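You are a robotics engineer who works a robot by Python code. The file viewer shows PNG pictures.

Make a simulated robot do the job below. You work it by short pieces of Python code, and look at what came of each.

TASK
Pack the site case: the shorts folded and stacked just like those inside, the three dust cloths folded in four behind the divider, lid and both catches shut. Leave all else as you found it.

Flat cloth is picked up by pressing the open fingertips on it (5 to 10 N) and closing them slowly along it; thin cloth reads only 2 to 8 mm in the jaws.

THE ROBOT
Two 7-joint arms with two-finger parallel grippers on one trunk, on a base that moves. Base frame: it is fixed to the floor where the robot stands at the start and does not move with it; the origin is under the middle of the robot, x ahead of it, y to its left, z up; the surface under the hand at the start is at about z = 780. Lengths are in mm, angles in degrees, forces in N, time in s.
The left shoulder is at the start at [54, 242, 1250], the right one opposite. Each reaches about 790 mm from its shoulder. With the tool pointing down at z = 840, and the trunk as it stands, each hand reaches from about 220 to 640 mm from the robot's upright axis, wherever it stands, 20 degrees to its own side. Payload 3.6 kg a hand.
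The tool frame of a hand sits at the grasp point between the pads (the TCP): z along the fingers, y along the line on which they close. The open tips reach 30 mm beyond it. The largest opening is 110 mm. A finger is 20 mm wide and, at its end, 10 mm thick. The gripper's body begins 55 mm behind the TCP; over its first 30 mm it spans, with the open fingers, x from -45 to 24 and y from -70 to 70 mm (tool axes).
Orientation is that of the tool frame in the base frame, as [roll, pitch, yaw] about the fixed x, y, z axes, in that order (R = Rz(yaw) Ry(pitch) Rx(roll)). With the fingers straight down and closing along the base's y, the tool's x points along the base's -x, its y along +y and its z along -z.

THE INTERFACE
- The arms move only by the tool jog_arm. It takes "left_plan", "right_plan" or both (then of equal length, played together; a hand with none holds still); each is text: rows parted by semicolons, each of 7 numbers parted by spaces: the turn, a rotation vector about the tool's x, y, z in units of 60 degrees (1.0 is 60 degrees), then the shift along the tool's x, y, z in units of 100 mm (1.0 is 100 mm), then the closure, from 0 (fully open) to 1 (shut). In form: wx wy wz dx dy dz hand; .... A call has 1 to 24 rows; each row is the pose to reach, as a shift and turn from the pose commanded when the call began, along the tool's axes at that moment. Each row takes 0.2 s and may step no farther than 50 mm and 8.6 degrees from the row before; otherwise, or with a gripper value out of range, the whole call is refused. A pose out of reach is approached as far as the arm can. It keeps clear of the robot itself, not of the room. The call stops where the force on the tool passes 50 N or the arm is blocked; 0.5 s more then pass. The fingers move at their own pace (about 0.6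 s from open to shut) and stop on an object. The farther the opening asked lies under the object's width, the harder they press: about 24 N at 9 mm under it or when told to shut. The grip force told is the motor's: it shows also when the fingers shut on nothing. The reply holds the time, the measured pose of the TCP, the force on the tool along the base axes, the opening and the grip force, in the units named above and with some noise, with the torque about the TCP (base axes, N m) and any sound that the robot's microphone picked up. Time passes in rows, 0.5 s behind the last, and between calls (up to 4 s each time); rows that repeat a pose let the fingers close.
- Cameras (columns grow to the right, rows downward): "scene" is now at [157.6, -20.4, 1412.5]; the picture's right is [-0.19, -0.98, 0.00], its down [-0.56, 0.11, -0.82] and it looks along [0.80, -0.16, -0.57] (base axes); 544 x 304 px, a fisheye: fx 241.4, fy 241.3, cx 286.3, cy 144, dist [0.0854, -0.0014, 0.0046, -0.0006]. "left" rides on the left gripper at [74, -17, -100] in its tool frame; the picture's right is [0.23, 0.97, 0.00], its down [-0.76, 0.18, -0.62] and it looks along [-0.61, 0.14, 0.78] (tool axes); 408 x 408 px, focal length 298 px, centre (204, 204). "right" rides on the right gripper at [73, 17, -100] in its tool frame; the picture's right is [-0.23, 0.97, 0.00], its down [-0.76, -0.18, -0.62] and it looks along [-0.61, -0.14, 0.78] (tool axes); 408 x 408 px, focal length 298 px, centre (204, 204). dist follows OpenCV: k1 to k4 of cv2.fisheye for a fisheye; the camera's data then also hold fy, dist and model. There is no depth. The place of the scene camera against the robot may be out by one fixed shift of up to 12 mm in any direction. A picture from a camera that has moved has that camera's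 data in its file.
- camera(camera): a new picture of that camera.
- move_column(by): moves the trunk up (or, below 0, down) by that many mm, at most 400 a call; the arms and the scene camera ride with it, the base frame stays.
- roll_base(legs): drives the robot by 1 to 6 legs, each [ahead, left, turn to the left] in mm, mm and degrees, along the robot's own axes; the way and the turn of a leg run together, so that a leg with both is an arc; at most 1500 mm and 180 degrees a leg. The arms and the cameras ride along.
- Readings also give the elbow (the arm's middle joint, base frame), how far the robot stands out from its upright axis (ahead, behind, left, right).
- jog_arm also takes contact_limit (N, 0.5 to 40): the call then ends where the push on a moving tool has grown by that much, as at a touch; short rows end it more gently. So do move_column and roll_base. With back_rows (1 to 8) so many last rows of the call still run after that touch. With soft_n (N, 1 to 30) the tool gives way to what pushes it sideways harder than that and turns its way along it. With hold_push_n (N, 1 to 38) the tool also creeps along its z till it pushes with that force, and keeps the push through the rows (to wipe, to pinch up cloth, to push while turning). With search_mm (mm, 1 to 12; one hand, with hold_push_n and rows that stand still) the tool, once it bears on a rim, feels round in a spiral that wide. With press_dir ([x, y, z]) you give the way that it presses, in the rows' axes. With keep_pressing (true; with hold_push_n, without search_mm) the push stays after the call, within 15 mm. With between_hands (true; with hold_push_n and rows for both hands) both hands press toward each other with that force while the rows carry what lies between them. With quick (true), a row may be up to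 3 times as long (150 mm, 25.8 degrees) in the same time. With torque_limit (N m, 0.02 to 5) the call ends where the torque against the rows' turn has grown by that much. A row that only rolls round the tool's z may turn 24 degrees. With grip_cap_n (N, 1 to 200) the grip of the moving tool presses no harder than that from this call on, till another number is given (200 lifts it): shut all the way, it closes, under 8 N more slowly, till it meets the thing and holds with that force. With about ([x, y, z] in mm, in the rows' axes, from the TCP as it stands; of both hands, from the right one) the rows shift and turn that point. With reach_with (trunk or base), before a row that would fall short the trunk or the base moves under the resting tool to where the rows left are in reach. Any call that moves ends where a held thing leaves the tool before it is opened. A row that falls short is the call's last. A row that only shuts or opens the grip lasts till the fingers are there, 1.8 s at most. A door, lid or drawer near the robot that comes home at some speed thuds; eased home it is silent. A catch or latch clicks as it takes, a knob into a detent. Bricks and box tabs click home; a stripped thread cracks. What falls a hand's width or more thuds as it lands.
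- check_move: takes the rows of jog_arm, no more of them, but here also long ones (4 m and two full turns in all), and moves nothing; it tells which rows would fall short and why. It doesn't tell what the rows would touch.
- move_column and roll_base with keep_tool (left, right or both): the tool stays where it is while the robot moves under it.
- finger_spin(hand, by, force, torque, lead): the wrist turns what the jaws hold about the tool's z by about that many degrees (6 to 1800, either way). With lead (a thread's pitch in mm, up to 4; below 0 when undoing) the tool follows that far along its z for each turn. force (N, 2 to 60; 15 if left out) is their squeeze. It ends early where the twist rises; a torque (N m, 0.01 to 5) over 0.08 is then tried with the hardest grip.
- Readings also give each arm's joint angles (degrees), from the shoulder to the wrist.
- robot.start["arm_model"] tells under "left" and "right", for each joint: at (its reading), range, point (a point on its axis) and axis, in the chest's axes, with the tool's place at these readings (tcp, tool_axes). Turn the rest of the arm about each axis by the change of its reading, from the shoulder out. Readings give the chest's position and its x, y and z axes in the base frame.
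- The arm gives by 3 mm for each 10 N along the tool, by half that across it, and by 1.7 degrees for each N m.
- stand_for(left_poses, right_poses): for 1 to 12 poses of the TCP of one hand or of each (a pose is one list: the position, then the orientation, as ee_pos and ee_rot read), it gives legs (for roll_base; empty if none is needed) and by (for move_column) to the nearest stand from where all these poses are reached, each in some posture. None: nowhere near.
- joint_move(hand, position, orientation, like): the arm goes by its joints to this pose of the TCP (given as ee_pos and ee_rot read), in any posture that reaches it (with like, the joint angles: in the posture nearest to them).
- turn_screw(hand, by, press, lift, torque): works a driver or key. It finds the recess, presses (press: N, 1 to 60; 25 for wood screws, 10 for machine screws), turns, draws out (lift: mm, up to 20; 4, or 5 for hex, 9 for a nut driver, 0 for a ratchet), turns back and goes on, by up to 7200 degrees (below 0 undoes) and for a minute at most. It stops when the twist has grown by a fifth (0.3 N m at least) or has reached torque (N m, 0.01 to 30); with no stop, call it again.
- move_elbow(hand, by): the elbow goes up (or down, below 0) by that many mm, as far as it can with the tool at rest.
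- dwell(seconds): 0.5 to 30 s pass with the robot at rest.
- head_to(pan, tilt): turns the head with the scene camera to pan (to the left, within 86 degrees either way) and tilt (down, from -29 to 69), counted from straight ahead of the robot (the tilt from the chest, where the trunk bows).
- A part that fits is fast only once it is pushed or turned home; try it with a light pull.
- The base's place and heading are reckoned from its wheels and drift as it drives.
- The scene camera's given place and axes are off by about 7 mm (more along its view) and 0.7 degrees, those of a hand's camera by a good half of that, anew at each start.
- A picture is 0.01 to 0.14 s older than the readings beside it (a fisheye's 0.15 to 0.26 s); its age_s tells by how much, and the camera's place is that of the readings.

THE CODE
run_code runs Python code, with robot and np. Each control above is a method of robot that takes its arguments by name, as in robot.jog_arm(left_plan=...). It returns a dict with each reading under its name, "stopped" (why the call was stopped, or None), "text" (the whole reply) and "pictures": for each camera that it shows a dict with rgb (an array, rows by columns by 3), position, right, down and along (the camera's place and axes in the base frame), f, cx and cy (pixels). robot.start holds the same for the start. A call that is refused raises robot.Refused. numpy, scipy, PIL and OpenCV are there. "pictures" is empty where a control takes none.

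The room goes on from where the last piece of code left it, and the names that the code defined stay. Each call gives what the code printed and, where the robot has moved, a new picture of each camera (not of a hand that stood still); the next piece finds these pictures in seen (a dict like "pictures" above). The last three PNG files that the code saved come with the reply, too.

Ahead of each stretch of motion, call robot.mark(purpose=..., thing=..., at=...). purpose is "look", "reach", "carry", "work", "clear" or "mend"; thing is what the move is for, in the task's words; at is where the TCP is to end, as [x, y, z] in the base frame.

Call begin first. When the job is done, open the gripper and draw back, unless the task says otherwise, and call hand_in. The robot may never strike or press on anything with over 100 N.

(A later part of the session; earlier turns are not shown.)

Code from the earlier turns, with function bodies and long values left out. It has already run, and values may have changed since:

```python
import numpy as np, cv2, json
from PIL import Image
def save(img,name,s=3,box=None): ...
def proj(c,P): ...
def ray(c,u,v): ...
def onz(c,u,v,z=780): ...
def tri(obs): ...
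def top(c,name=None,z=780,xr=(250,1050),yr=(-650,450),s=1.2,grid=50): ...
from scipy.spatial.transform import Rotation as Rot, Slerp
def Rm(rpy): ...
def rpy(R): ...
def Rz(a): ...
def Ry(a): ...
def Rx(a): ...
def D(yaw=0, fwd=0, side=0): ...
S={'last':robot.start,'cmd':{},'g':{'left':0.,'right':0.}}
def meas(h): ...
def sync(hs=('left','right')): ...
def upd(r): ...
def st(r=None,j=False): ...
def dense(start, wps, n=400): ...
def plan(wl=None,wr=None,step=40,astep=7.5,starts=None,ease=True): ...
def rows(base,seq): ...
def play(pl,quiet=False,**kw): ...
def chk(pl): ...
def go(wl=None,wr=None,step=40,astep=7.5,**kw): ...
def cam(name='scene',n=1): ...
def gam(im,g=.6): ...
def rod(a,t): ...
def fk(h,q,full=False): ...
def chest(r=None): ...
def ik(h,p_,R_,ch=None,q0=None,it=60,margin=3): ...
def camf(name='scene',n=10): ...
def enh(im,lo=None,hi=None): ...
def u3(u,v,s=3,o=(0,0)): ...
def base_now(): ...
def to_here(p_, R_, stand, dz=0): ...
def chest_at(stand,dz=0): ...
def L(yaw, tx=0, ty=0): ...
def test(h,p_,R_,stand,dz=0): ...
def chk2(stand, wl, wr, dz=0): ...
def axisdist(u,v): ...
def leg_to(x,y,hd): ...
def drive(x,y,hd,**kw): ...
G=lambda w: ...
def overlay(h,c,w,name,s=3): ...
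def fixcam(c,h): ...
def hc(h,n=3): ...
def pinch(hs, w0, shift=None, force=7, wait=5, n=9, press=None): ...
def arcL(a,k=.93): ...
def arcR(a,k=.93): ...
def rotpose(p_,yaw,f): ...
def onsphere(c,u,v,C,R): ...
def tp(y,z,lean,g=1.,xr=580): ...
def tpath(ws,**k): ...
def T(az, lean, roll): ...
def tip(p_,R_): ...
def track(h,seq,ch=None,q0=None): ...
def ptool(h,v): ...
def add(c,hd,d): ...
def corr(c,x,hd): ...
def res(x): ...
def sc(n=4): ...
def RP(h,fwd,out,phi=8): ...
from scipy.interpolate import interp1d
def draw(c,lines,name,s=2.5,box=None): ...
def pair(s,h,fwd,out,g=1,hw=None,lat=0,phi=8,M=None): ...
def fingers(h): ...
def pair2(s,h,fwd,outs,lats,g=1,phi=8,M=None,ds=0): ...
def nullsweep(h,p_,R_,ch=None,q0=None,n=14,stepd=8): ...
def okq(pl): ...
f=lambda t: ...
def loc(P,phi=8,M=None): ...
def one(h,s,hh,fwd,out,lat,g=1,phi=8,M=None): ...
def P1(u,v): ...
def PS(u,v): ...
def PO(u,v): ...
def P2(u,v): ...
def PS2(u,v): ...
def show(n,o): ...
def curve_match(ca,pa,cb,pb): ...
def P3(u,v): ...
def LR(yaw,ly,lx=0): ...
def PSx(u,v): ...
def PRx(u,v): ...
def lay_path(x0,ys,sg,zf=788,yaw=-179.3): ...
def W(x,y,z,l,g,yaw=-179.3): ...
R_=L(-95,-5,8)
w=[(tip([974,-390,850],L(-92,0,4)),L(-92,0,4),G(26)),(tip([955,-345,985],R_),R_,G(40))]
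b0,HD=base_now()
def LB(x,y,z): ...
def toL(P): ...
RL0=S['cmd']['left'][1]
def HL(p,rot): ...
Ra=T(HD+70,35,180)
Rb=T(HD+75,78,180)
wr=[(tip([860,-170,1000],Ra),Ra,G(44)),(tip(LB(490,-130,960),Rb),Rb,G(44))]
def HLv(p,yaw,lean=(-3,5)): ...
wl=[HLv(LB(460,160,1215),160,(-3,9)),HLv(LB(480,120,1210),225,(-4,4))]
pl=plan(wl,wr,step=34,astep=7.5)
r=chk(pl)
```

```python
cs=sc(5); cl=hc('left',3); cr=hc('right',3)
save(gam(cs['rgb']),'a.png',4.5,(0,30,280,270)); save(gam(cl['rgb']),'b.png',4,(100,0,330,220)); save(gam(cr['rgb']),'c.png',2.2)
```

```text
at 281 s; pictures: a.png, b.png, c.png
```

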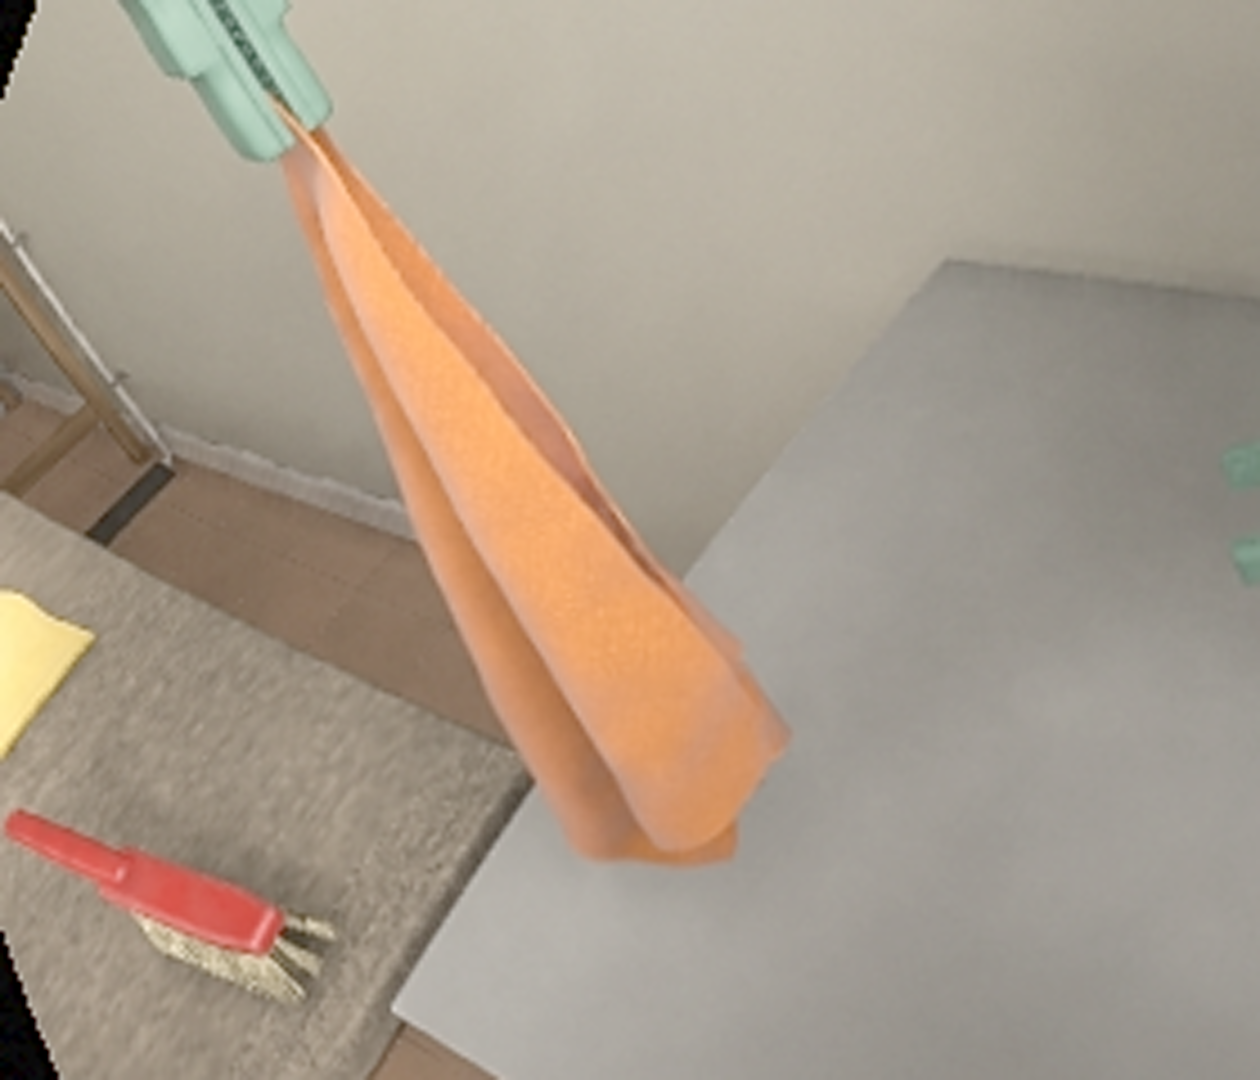

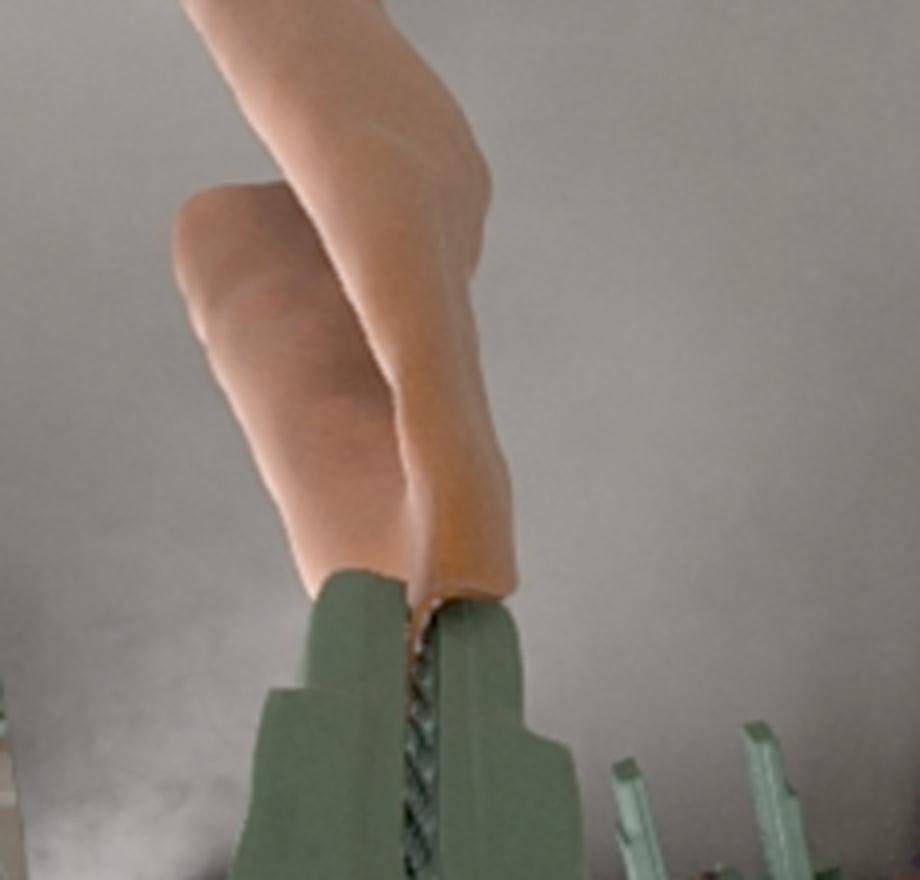

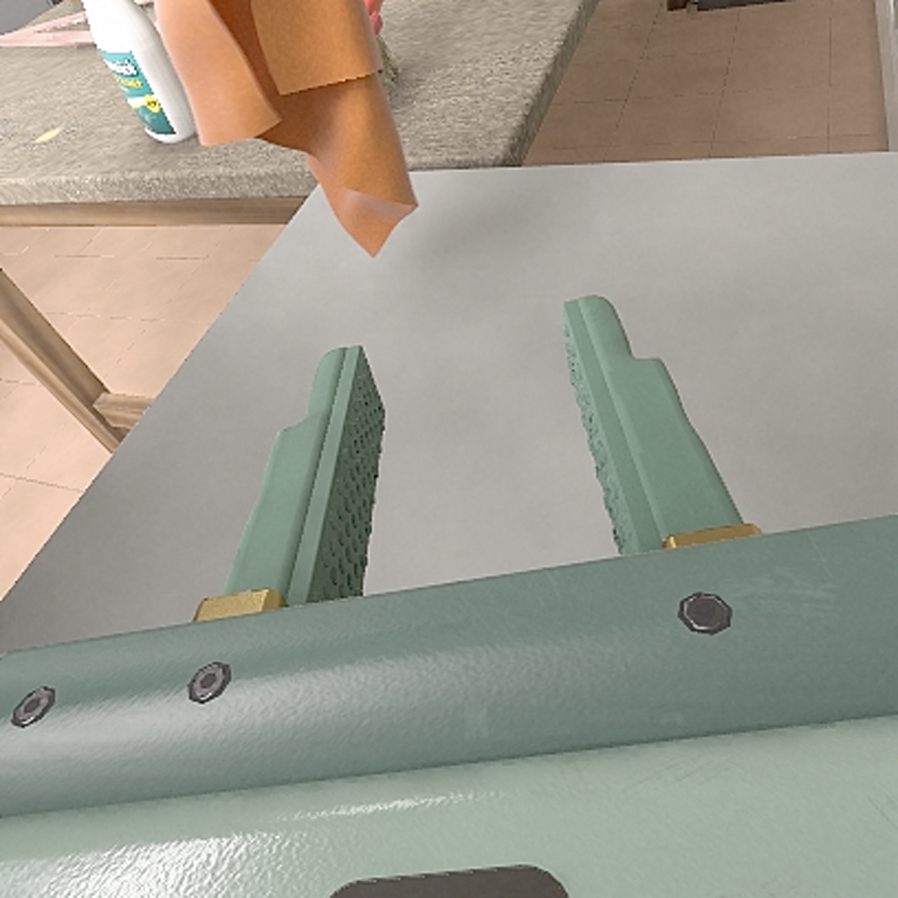

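```python
def PS(u,v): return (cs,*u3(u,v,4.5,(0,30)))
def PR(u,v): return (cr,*u3(u,v,2.2))
def sh(n,o):
    P,e=tri(o); print(n,'local',toL(P),[x.tolist() for x in e]); return P
sh('c2',[PS(792,738),PR(282,120)]); sh('c1?',[PS(740,645),PR(279,95)]);sh('c1?b',[PS(740,645),PR(383,72)])
sh('lobe2 bottom',[PS(680,850),PR(205,147)])
sh('bottom',[PS(735,858),PR(375,258)])
print(toL(ptool('left',[0,0,30])),toL(ptool('right',[0,0,30])),toL(cs['position']),toL(cr['position']))
save(gam(cr['rgb']),'c.png',7,(60,0,200,125)); save(gam(cs['rgb']),'a.png',12,(110,140,190,230))
```

```text
c2 local [463.9  75.3 943.9] [[-1.8, -2.9], [-2.4, 6.3]]
c1? local [478.8  78.7 965.8] [[3.2, 5.2], [3.4, -12.2]]
c1?b local [518.4  93.1 943.8] [[-0.6, -1.3], [-1.1, 3.0]]
lobe2 bottom local [426.2 128.4 931.6] [[0.4, 0.6], [0.4, -1.2]]
bottom local [487.7 147.5 823.3] [[-0.1, -0.2], [-0.2, 0.3]]
[ 479.8  119.9 1209.5] [ 490.4 -130.1  959.6] [ 175.2  -35.3 1302.7] [ 476.2 -241.  1061.1]
at 281 s; pictures: c.png, a.png
```

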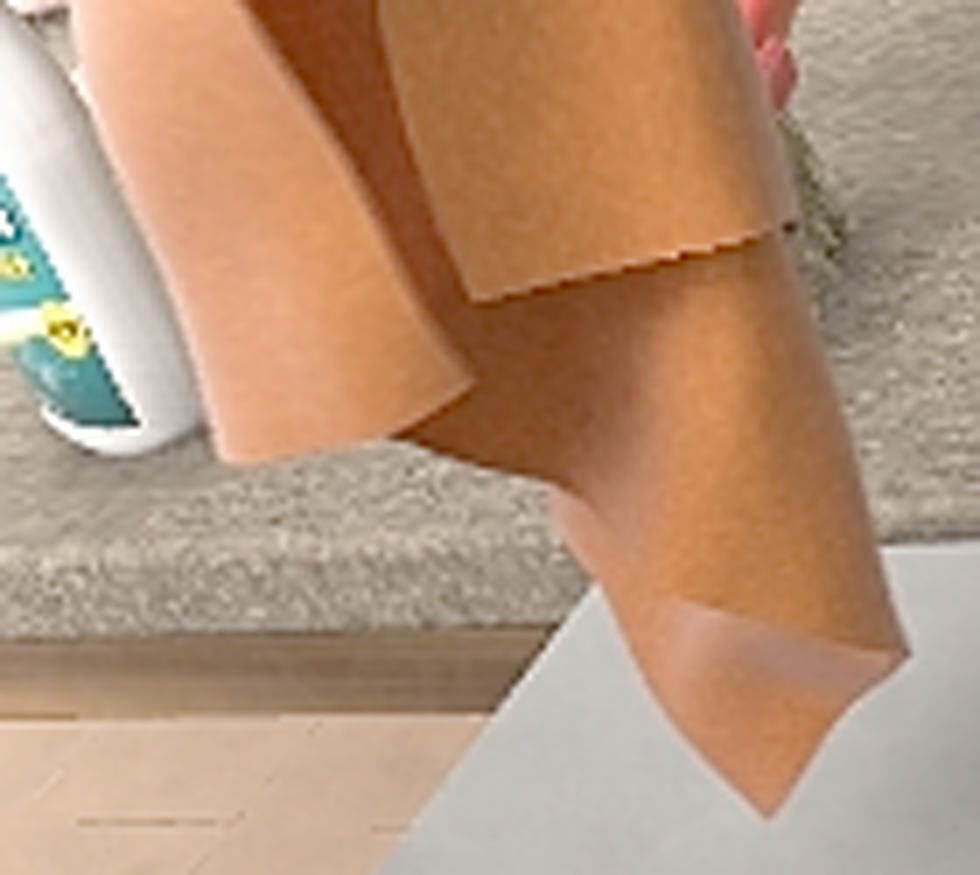

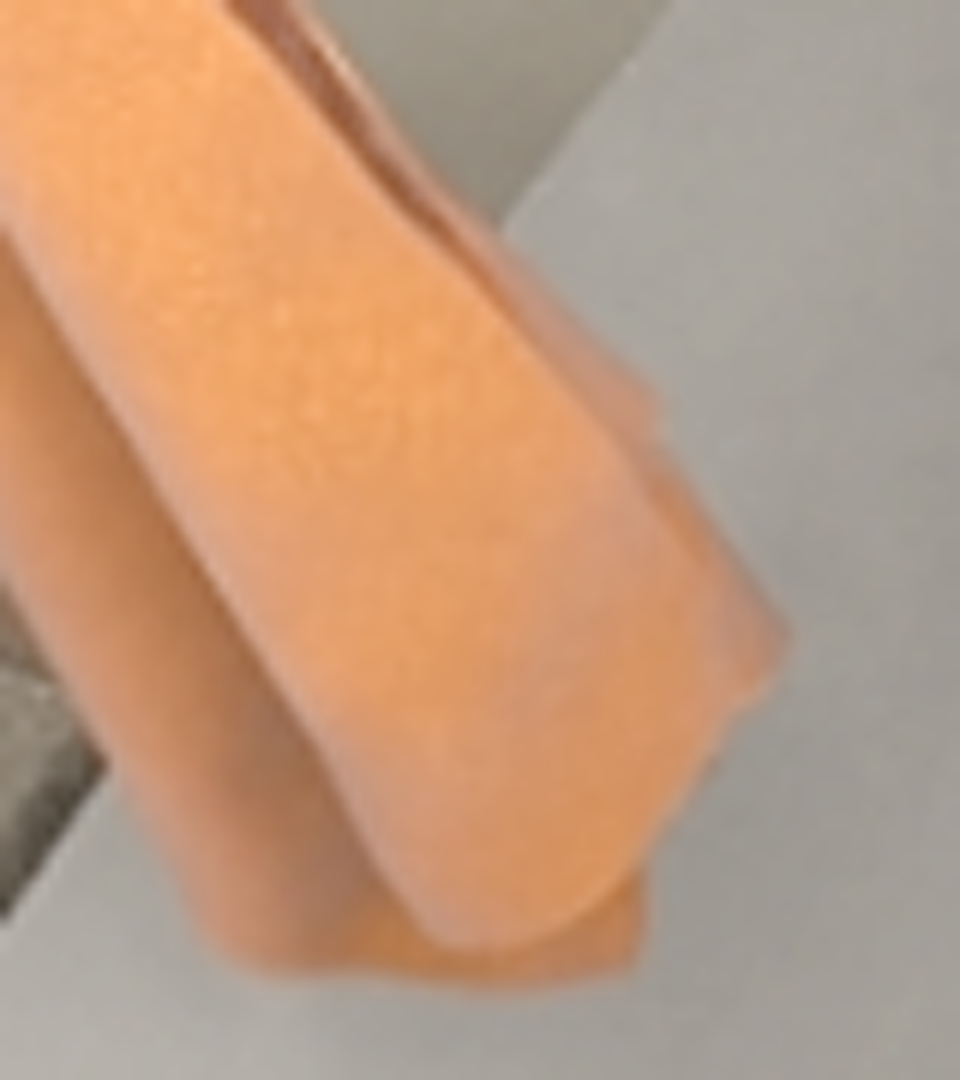

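```python
def epi(ca,uv,ds):
    r_=ray(ca,*uv); return [np.asarray(ca['position'])+d*r_ for d in ds]
ds=np.arange(280,460,10)
c2uv=u3(474,382,7,(60,0)); c1uv=u3(473,303,7,(60,0)); b3=u3(908,655,7,(60,0)); l2=u3(225,460,7,(60,0)); l1=u3(793,225,7,(60,0))
csg=dict(cs); csg['rgb']=gam(cs['rgb'])
draw(csg,[(epi(cr,c2uv,ds),(255,0,0)),(epi(cr,c1uv,ds),(0,0,255)),(epi(cr,b3,np.arange(380,520,10)),(0,160,0)),(epi(cr,l2,ds),(0,0,0)),(epi(cr,l1,ds),(255,255,255))],'a.png',11,(115,145,205,230))
for d,P in zip(ds,epi(cr,c2uv,ds)): print(d,toL(P),((proj(cs,P)+.5-[115,145])*11).round(),round(np.linalg.norm(P-ptool('left',[0,0,30]))))
```

```text
280 [469.4  22.8 967.4] [902. 310.] 261
290 [469.1  32.2 964.1] [854. 340.] 261
300 [468.9  41.6 960.7] [806. 370.] 261
310 [468.7  51.  957.4] [759. 399.] 262
320 [468.4  60.5 954.1] [712. 428.] 263
330 [468.2  69.9 950.7] [666. 456.] 264
340 [467.9  79.3 947.4] [621. 485.] 266
350 [467.7  88.7 944. ] [577. 512.] 268
360 [467.5  98.1 940.7] [533. 540.] 270
370 [467.2 107.6 937.3] [490. 567.] 273
380 [467. 117. 934.] [448. 593.] 276
390 [466.7 126.4 930.6] [406. 619.] 279
400 [466.5 135.8 927.3] [365. 645.] 283
410 [466.2 145.3 924. ] [325. 671.] 287
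420 [466.  154.7 920.6] [286. 696.] 291
430 [465.8 164.1 917.3] [247. 720.] 296
440 [465.5 173.5 913.9] [209. 744.] 301
450 [465.3 182.9 910.6] [172. 768.] 306
at 281 s; pictures: a.png
```

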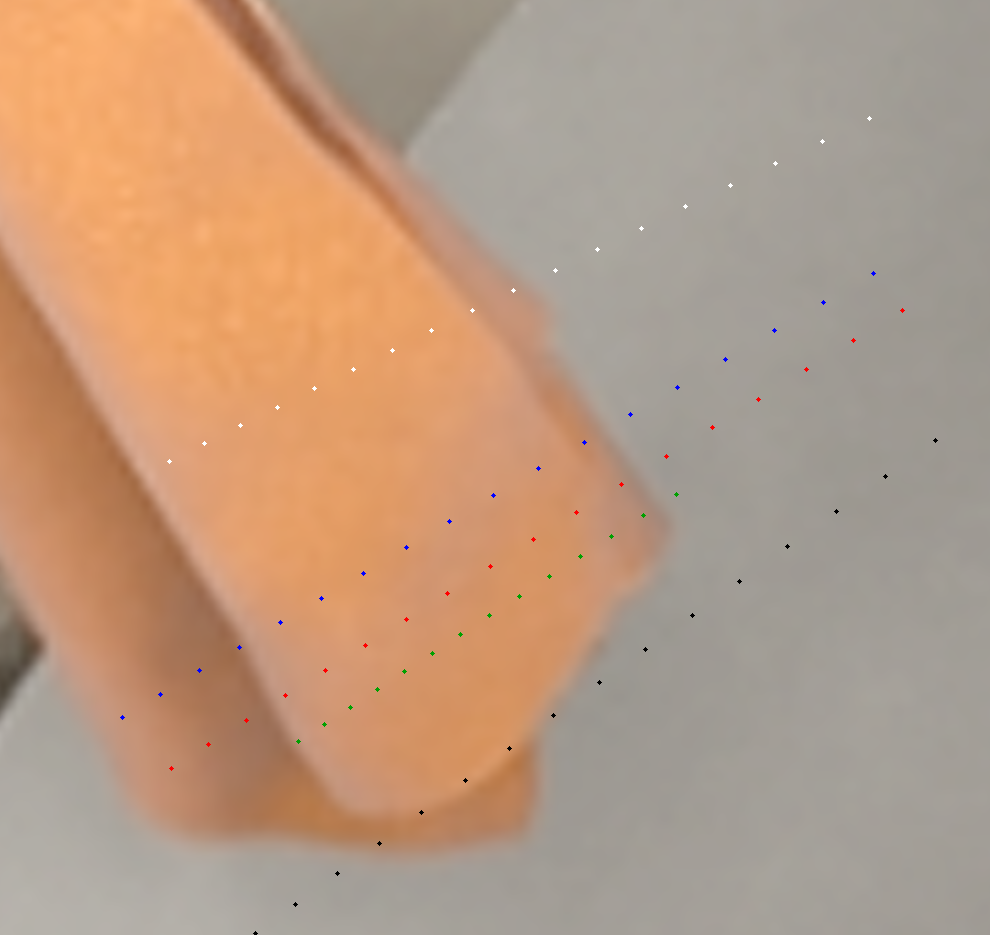

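```python
M0=LB(389,-15,0); PHI=HD
def RPf(h,fwd,out,flip=False):
    R_=RP(h,fwd,out,PHI); return R_@np.diag([-1.,-1,1]) if flip else R_
def onef(h,s,hh,fwd,out,lat,g=1,flip=False):
    R_=RPf(h,fwd,out,flip); return (tip(M0+Rz(PHI)@np.array([s,lat,780+hh+(1.5 if h=='right' else 0)]),R_),R_,g)
seqL=[(0,334,0,30),(110,262,6,30),(200,195,12,30),(268,130,18,30),(200,100,28,30),(160,84,31,30),(125,54,34,30),(86,16,36,30)]
q=None
for s_,h_,f_,o_ in seqL:
    w_=onef('left',s_,h_,f_,o_,135,flip=True)
    st0=(*S['cmd']['left'],1) if q is None else prev
    pp=plan([w_],None,starts={'left':st0})['left']; q,e,pts=track('left',pp,q0=q); prev=w_
    print(s_,h_,q.round(),round(e,1),pts[3].round())
for az in (115,130,140):
    R_=T(HD+az,80,180); d=R_[:,2]; w_=[(tip(LB(468,84,955)-45*d,R_),R_,G(30)),(tip(LB(468,84,955)+20*d,R_),R_,G(30))]
    pl=plan(None,w_); q,e,pts=track('right',pl['right']); print(az,okq(pl)[1][:100],q.round(),pts[3].round())
```

```text
0 334 [  79.   38.  -34.  122. -124.  133.  124.] 0.0 [ 256.  371. 1098.]
110 262 [  74.   37.  -42.  106. -132.  119.  109.] 0.0 [ 259.  362. 1071.]
200 195 [  71.   31.  -45.   88. -137.  106.   98.] 0.0 [ 284.  344. 1048.]
268 130 [  68.   23.  -44.   70. -138.   92.   88.] 0.0 [ 314.  320. 1029.]
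200 100 [  51.   33.  -41.   98. -145.   82.  100.] 0.2 [231. 318. 973.]
160 84 [  42.   36.  -40.  109. -150.   78.  105.] 0.0 [192. 310. 956.]
125 54 [  33.   39.  -39.  115. -155.   71.  108.] 0.0 [155. 294. 938.]
86 16 [  22.   40.  -39.  119. -161.   64.  111.] 0.0 [116. 271. 924.]
115 every row is in reach [  83.   17.  -97.   70.  -32.   69. -122.] [ 737. -177. 1075.]
130 every row is in reach [  85.    5. -100.   48.  -42.   99. -138.] [ 703. -119. 1080.]
140 right hand would fall short: row 8, 9, 10, 11 (row 8: the arm is stretched; short by 5.0 mm and 2.0  [  82.  -16. -100.    7.  -74.  145. -171.] [ 615.  -46. 1072.]
at 283 s; pictures: scene
```

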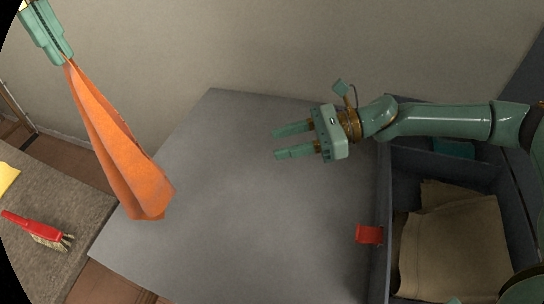

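```python
cr_b=cr
wl=[HLv(LB(470,65,1210),222,(-4,4))]
R_=T(HD+126,80,180); d=R_[:,2]; K=LB(458,30,950)
wr=[(tip(K-65*d+[0,0,-5],R_),R_,G(34))]
pl=plan(wl,wr,step=24,astep=6.5); r=chk(pl)
if 'short' not in r['text']:
    robot.mark(purpose='reach',thing='dust cloth (orange), second corner',at=wr[-1][0].round().tolist())
    play(pl)
```

```text
9 rows: every row is in reach
t 285.3 stopped: None
  left [586.1, 175.2, 1239.7] [174.1, -0.5, 79.8] F [0.4, 0.5, -0.7] w 1.9 gf 23.8 
  right [690.9, 115.7, 961.1] [179.8, -80.0, 163.8] F [-0.7, -1.1, -0.6] w 35.5 gf 0.0
at 285 s; pictures: scene, right, left
```

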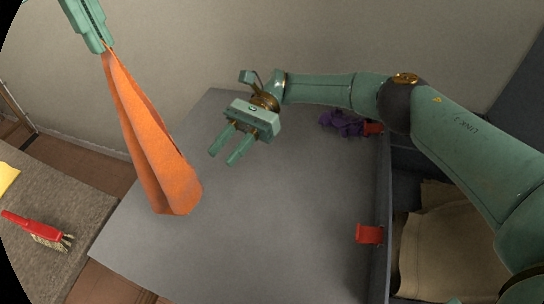

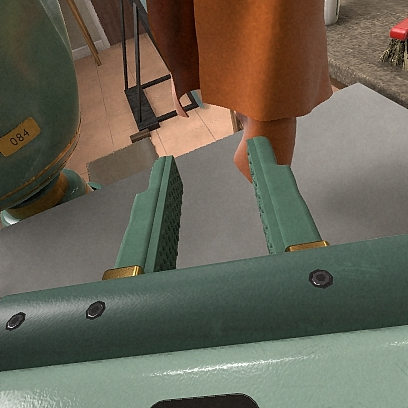

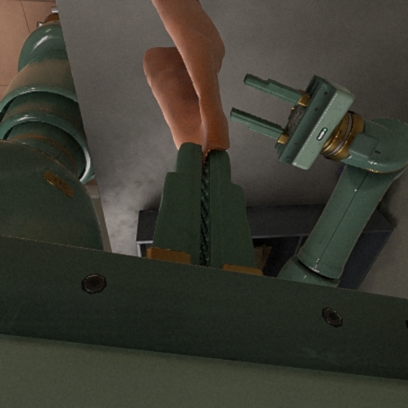

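```python
cs=sc(5); cl=hc('left',3); cr=hc('right',3)
save(gam(cs['rgb']),'a.png',8,(130,120,270,240)); save(gam(cl['rgb']),'b.png',4,(100,0,330,260)); save(gam(cr['rgb']),'c.png',3.5,(60,0,340,240))
```

```text
at 287 s; pictures: a.png, b.png, c.png
```

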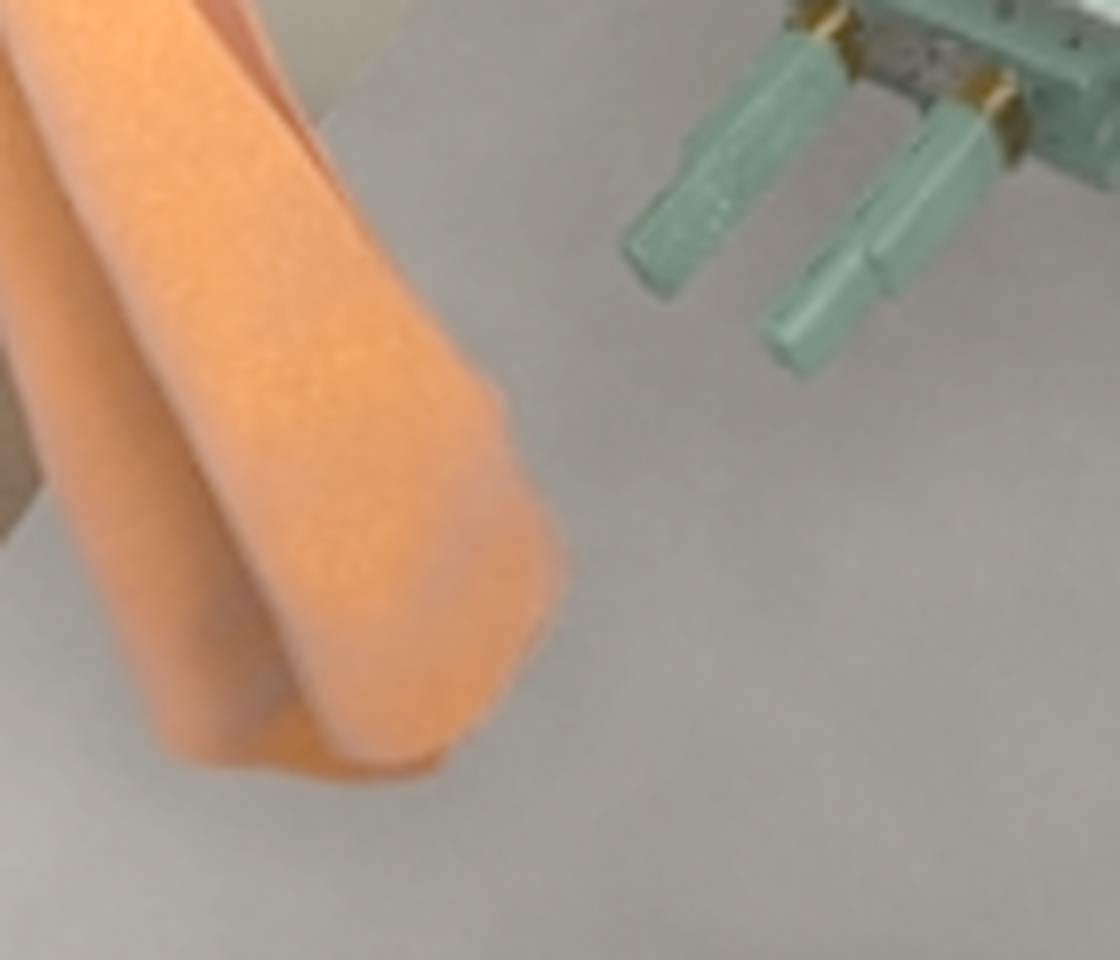

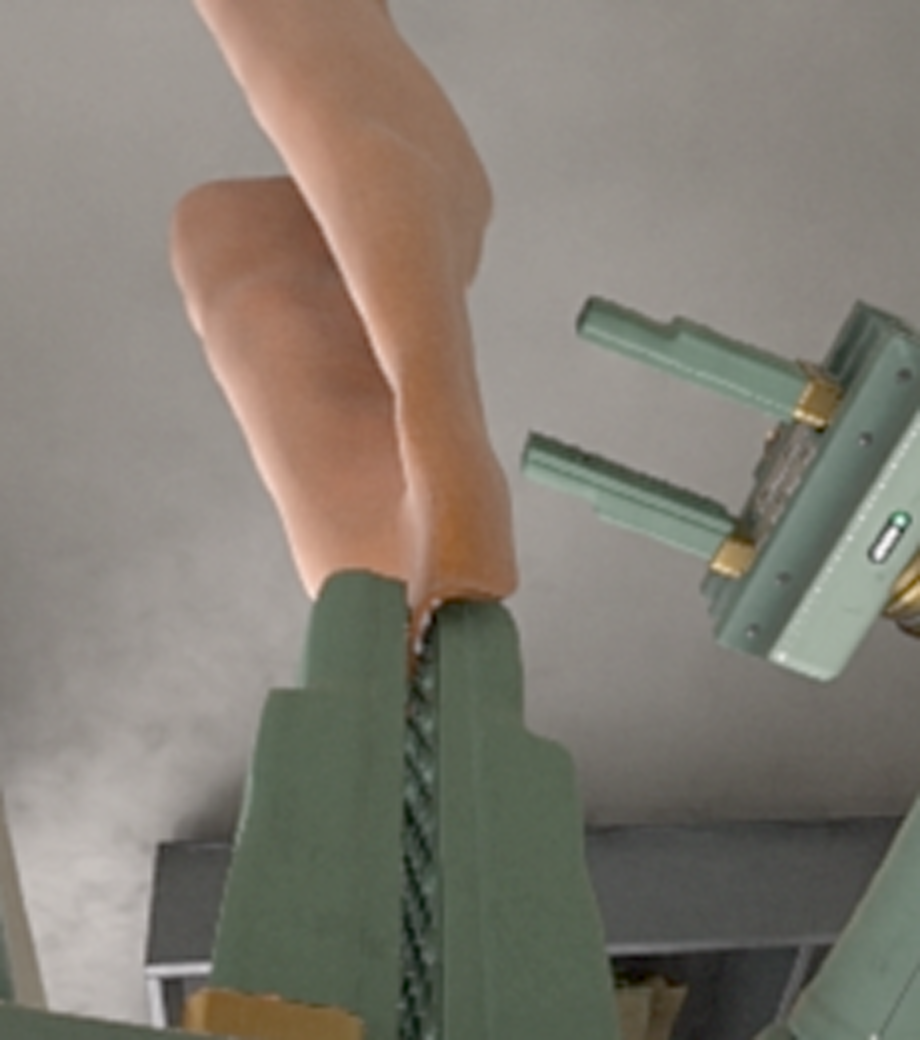

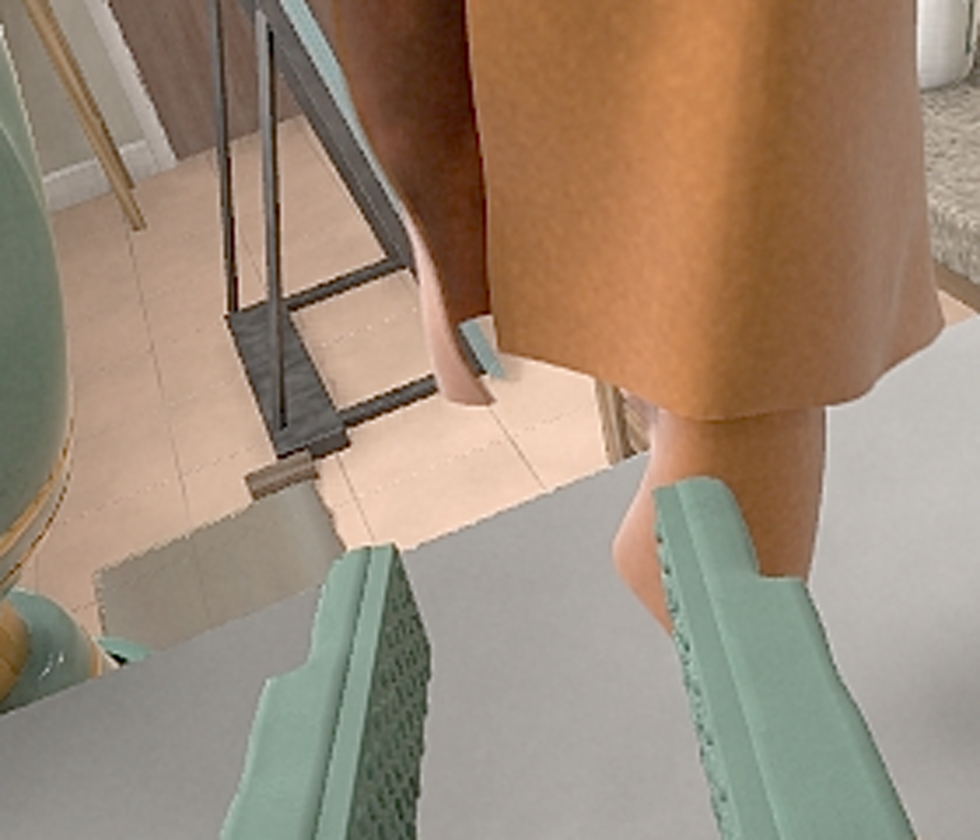

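```python
def moved(c,Rr,p_old,p_new):
    d=dict(c); d['position']=Rr@(np.asarray(c['position'])-p_old)+p_new
    for k in ('right','down','along'): d[k]=Rr@np.asarray(c[k])
    return d
t_old=LB(479.8,119.9,1209.5); t_new=ptool('left',[0,0,30]); print(toL(t_new))
cb=moved(cr_b,Rz(-3),t_old,t_new)
pR,RR=meas('right')
def sh(n,o):
    P,e=tri(o); print(n,'local',toL(P),'tool',(RR.T@(P-pR)).round(1),[x.tolist() for x in e]); return P
def PB(u,v): return (cb,*u3(u,v,7,(60,0)))
def PR(u,v): return (cr,*u3(u,v,3.5,(60,0)))
def PS(u,v): return (cs,*u3(u,v,8,(130,120)))
K2=sh('c2',[PB(474,382),PR(496,402)]); K1=sh('c1',[PB(473,303),PR(500,351)])
sh('c2 s',[PS(500,400),PR(496,402)]); sh('c2 s2',[PS(520,480),PR(496,402)])
def cm(ca,pa,cb_,pb):
    pb=np.array(pb,float); tt=np.linspace(0,1,len(pb)); db=interp1d(tt,pb,axis=0)(np.linspace(0,1,120))
    for u,v in pa:
        e=[np.abs(np.array(tri([ca(u,v),cb_(*q)])[1])).sum() for q in db]; i=int(np.argmin(e)); sh((u,v),[ca(u,v),cb_(*db[i])])
print('edge2'); cm(PR,[(470,360),(450,320),(432,260),(405,200),(365,110)],PB,[(474,382),(440,345),(400,270),(360,190),(300,90),(240,0)])
print('edge1'); cm(PR,[(492,280),(485,200),(478,120)],PB,[(473,303),(440,220),(405,130),(380,0)])
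print('flap1 bottom'); cm(PR,[(560,365),(620,388),(690,418)],PB,[(473,303),(600,275),(700,255),(793,225)])
print('flap2 bottom'); cm(PB,[(440,405),(395,435),(330,450)],PR,[(496,402),(470,405),(445,402),(438,395)])
save(gam(cr['rgb']),'c.png',10,(160,50,260,140))
```

```text
[ 469.8   64.2 1209.9]
c2 local [455.9  25.1 947.4] tool [ 2.3 -6.1 91.7] [[0.0, 0.0], [0.0, -0.1]]
c1 local [459.7  25.6 957.5] tool [11.8 -2.7 88.1] [[-0.6, -0.7], [0.4, 1.2]]
c2 s local [472.9  20.4 964.3] tool [16.5  5.  75.3] [[6.0, 2.4], [12.3, -16.4]]
c2 s2 local [462.1  25.8 953.6] tool [ 7.9 -0.7 87.7] [[3.2, 1.3], [6.1, -7.8]]
edge2
(470, 360) local [453.3  24.1 956.6] tool [11.4 -8.8 90.9] [[0.0, -0.1], [0.0, 0.0]]
(450, 320) local [452.5  22.8 965.2] tool [ 19.8 -10.2  88.8] [[0.0, -0.1], [0.0, 0.0]]
(432, 260) local [451.7  23.5 975.7] tool [ 30.4 -10.4  87.9] [[0.1, 0.2], [-0.1, -0.1]]
(405, 200) local [450.1  23.  986.3] tool [ 40.8 -12.   86.6] [[0.0, -0.1], [0.0, 0.0]]
(365, 110) local [447.5  22.9 999.1] tool [ 53.7 -14.2  85.9] [[0.6, 1.9], [-0.8, -1.2]]
edge1
(492, 280) local [460.3  27.4 970.8] tool [25.2 -1.1 87. ] [[0.0, -0.0], [-0.0, -0.0]]
(485, 200) local [462.   28.7 983.9] tool [38.1  0.9 84.8] [[0.1, 0.1], [-0.1, -0.1]]
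(478, 120) local [463.5  29.9 993.6] tool [47.7  2.9 83.2] [[1.2, 4.1], [-1.5, -2.4]]
flap1 bottom
(560, 365) local [468.9  30.  954. ] tool [ 8.1  7.3 87. ] [[0.0, -0.0], [0.0, -0.0]]
(620, 388) local [482.3  28.  952.5] tool [ 5.  17.  77.9] [[0.0, -0.0], [-0.0, -0.0]]
(690, 418) local [498.   24.  951.8] tool [ 2.2 27.3 65.8] [[0.1, 0.0], [-0.0, -0.0]]
flap2 bottom
(440, 405) local [450.2  23.4 946.9] tool [  2.1 -11.7  93.8] [[0.0, -0.0], [0.0, -0.0]]
(395, 435) local [442.6  26.1 944.5] tool [  0.9 -16.3 100.7] [[0.0, -0.0], [0.0, -0.0]]
(330, 450) local [433.6  32.6 942.1] tool [  0.4 -19.8 111.5] [[1.2, 1.1], [-0.8, -2.0]]
at 287 s; pictures: c.png
```

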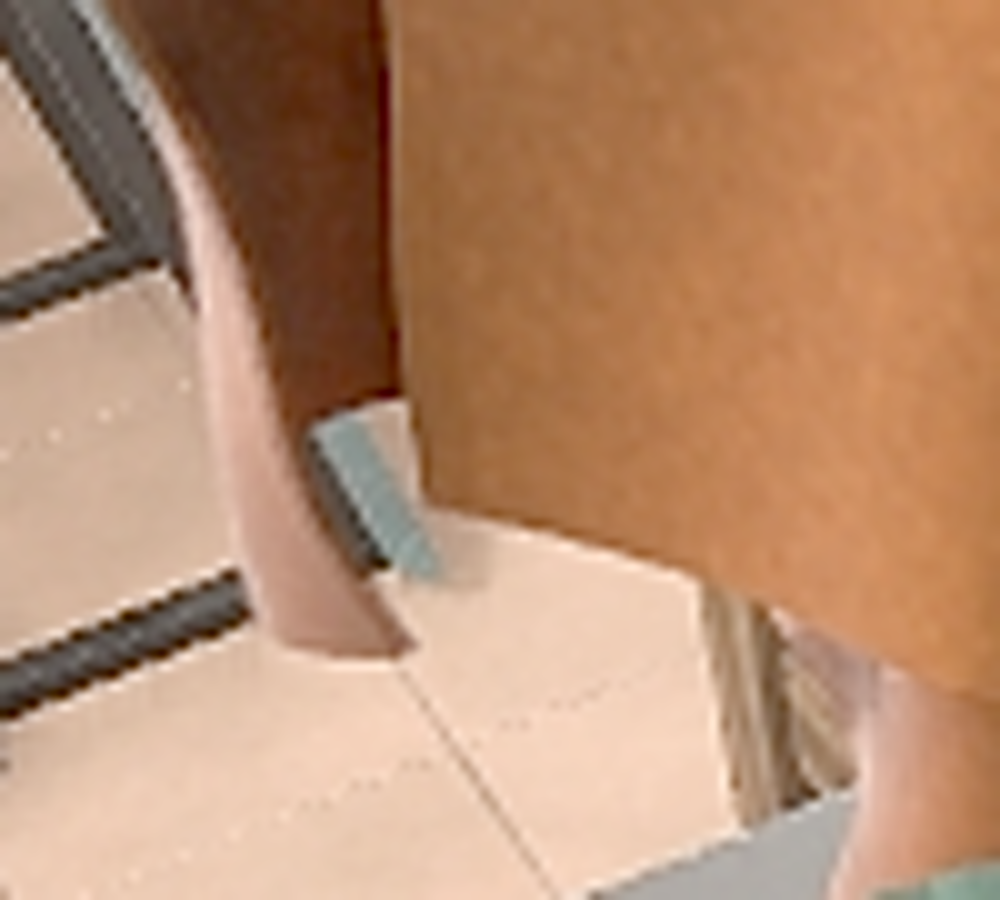

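```python
pR,RR=S['cmd']['right']; pm,Rm=meas('right')
def TO(v): return pm+Rm@np.array(v,float)
w=[(TO([0,-15,42]),RR,G(26)),(TO([1.5,-15.5,68]),RR,G(26)),(TO([5.5,-15.5,80]),RR,G(26))]
pl=plan(None,w,step=[20,13,8]); r=chk(pl)
if 'short' not in r['text']:
    robot.mark(purpose='reach',thing='dust cloth (orange), second corner',at=w[-1][0].round().tolist())
    play(pl); cr=hc('right',2); cs=sc(3); save(gam(cr['rgb']),'c.png',6,(130,70,290,230)); save(gam(cs['rgb']),'a.png',8,(130,120,270,240))
```

```text
7 rows: every row is in reach
Traceback (most recent call last):
  File "code156", line 7, in <module>
    play(pl); cr=hc('right',2); cs=sc(3); save(gam(cr['rgb']),'c.png',6,(130,70,290,230)); save(gam(cs['rgb']),'a.png',8,(130,120,270,240))
    ~~~~^^^^
  File "code4", line 76, in play
    S['g'][h]=s[b-1][2]; pm,Rm_=meas(h)
                                ~~~~^^^
  File "code4", line 14, in meas
    r=S['last']; return np.array(r[h+'_ee_pos'],float),Rm(r[h+'_ee_rot'])
                                                       ~~^^^^^^^^^^^^^^^^
TypeError: 'numpy.ndarray' object is not callable
at 292 s; pictures: scene, right
```

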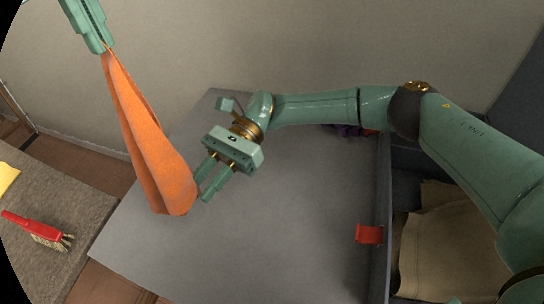

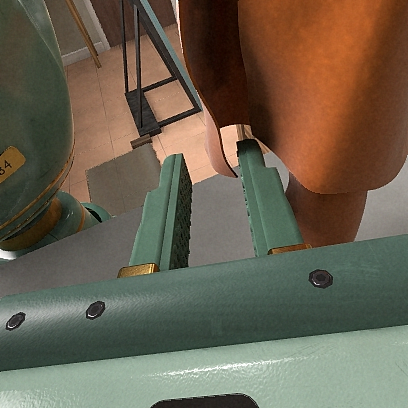

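```python
Rm=lambda e: Rot.from_euler('xyz',e,degrees=True).as_matrix()
S['cmd']['right']=(w[-1][0],w[-1][1]); S['bad']=False
print(meas('right')[0],w[-1][0]); st()
cr=hc('right',2); cs=sc(3); save(gam(cr['rgb']),'c.png',6,(130,70,290,230)); save(gam(cs['rgb']),'a.png',8,(130,120,270,240))
```

```text
[610.2 123.2 952.1] [610.02935033 123.34509717 952.61527781]
t 292.1 stopped: None
  left [586.0, 175.5, 1239.6] [174.1, -0.5, 79.8] F [0.3, 0.1, -0.8] w 1.9 gf 23.9 
  right [610.2, 123.2, 952.1] [179.9, -80.0, 163.8] F [-0.3, -0.2, -0.3] w 25.4 gf 0.2
at 293 s; pictures: c.png, a.png
```

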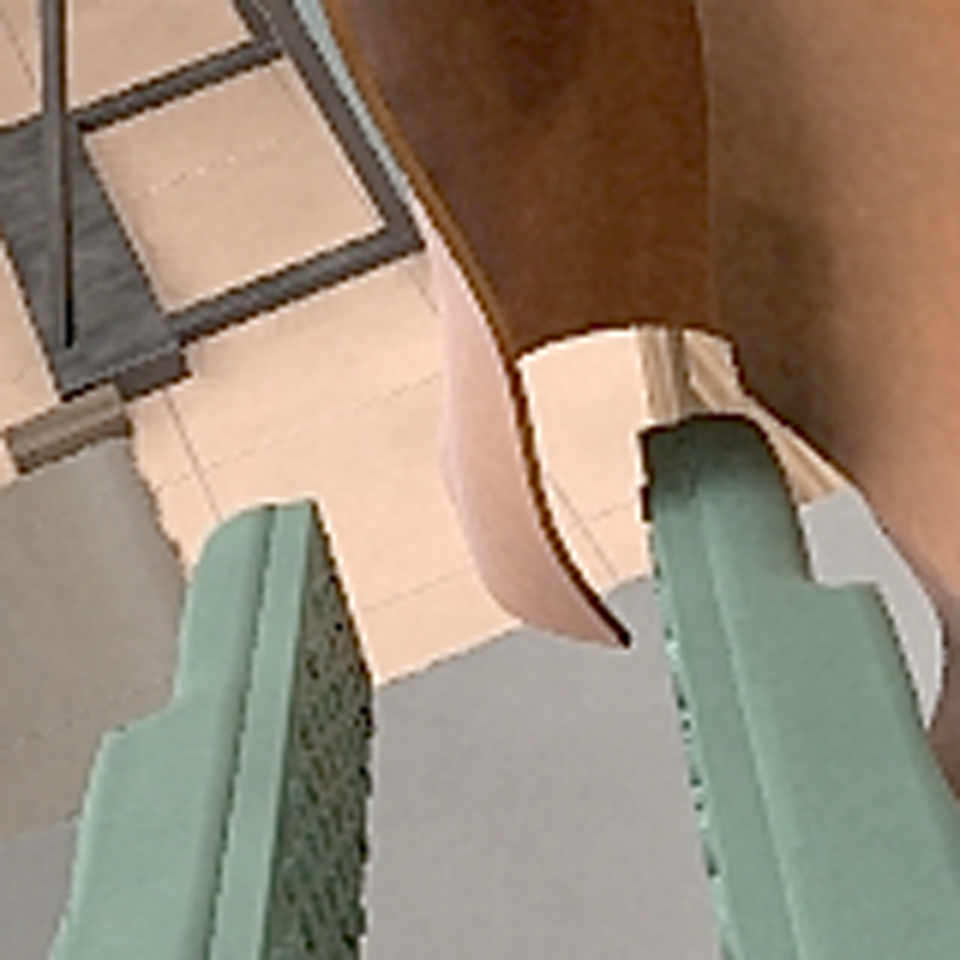

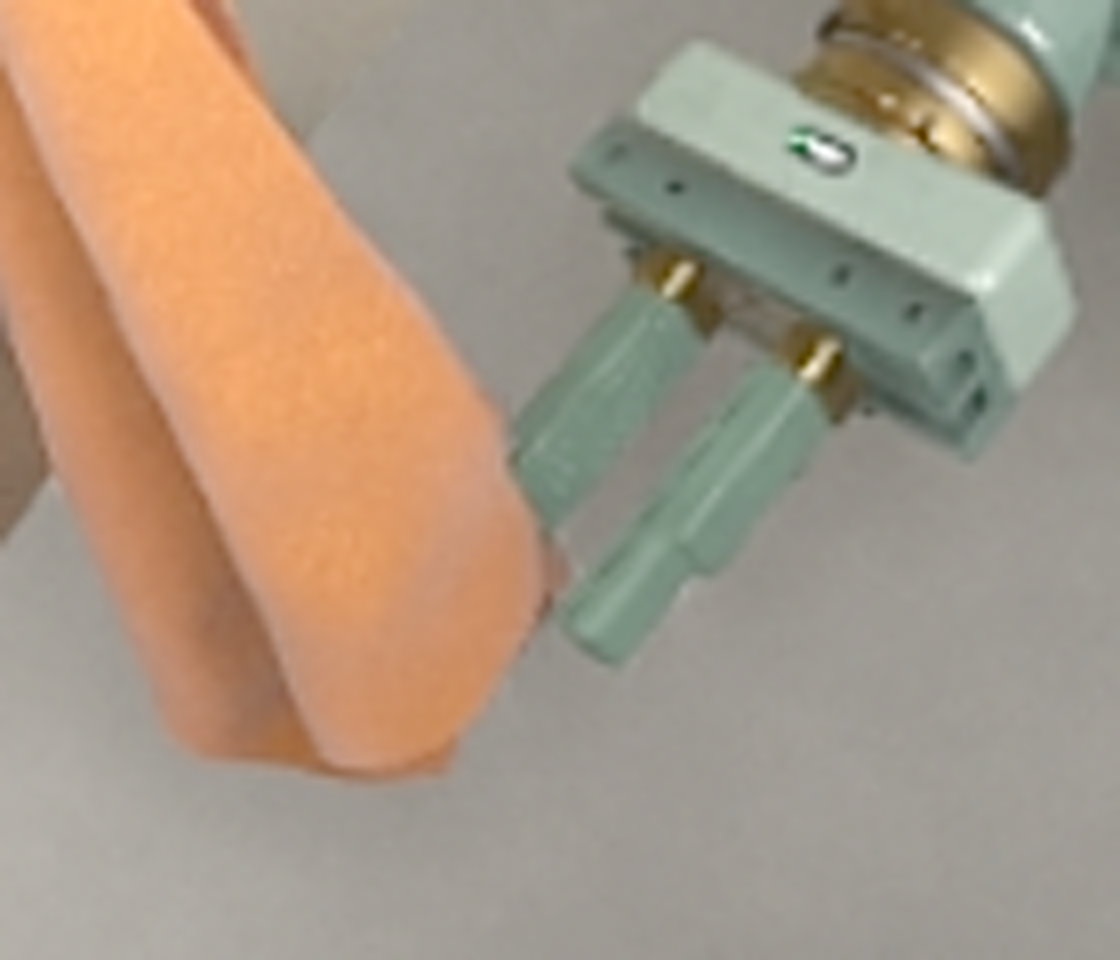

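```python
pR,RR=meas('right')
uv=u3(630,645,6,(130,70)); r_=RR.T@ray(cr,*uv); o_=RR.T@(np.asarray(cr['position'])-pR)
for x in (-8,-3,2,6): print(x,(o_+r_*(x-o_[0])/r_[0]).round(1))
print(RR.T@(K2-pR), proj(cr,K2), uv)
print([((proj(cs,P)+.5-[130,120])*8).round().tolist() for P in (K2,ptool('right',[10,-13,30]),ptool('right',[-10,-13,30]),ptool('right',[10,13,30]),ptool('right',[-10,13,30]))])
cl=hc('left',2); save(gam(cl['rgb']),'b.png',5,(130,40,330,200))
```

```text
-8 [-8.  10.3 26.4]
-3 [-3.  10.5 18.8]
2 [ 2.  10.8 11.3]
6 [ 6.  11.1  5.2]
[-2.67088014  9.49194317 11.78092941] [233.37820762 185.40850235] (234.58333333333331, 177.08333333333331)
[[561.0, 526.0], [556.0, 614.0], [592.0, 650.0], [476.0, 558.0], [514.0, 594.0]]
at 293 s; pictures: b.png
```

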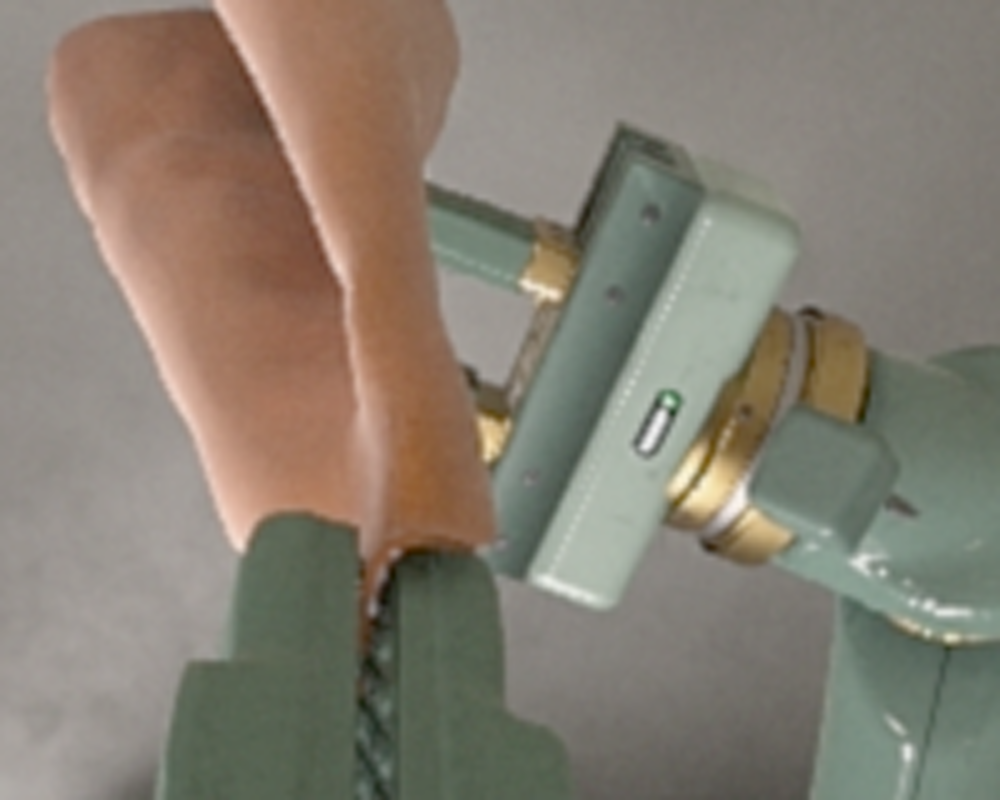

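```python
p0,R_=S['cmd']['right']
seq=[(p0+R_@np.array(v,float),R_,g) for v,g in (([1,0,5],G(26)),([2.5,0.5,10],G(24)),([2.5,2,11],G(14)),([2.5,3,11],G(5)),([2.5,3,11],1),([2.5,3,11],1))]
play({'right':seq}); cr=hc('right',2); cs=sc(3); save(gam(cr['rgb']),'c.png',6,(130,70,290,230)); save(gam(cs['rgb']),'a.png',8,(130,120,270,240))
```

```text
t 293.9 stopped: None
  left [586.0, 175.5, 1239.6] [174.1, -0.5, 79.8] F [0.5, 0.3, -0.9] w 1.9 gf 23.8 
  right [599.8, 129.6, 953.0] [-179.4, -80.1, 163.1] F [0.3, -0.1, -0.1] w 1.9 gf 23.6
at 294 s; pictures: scene, right, c.png, a.png
```

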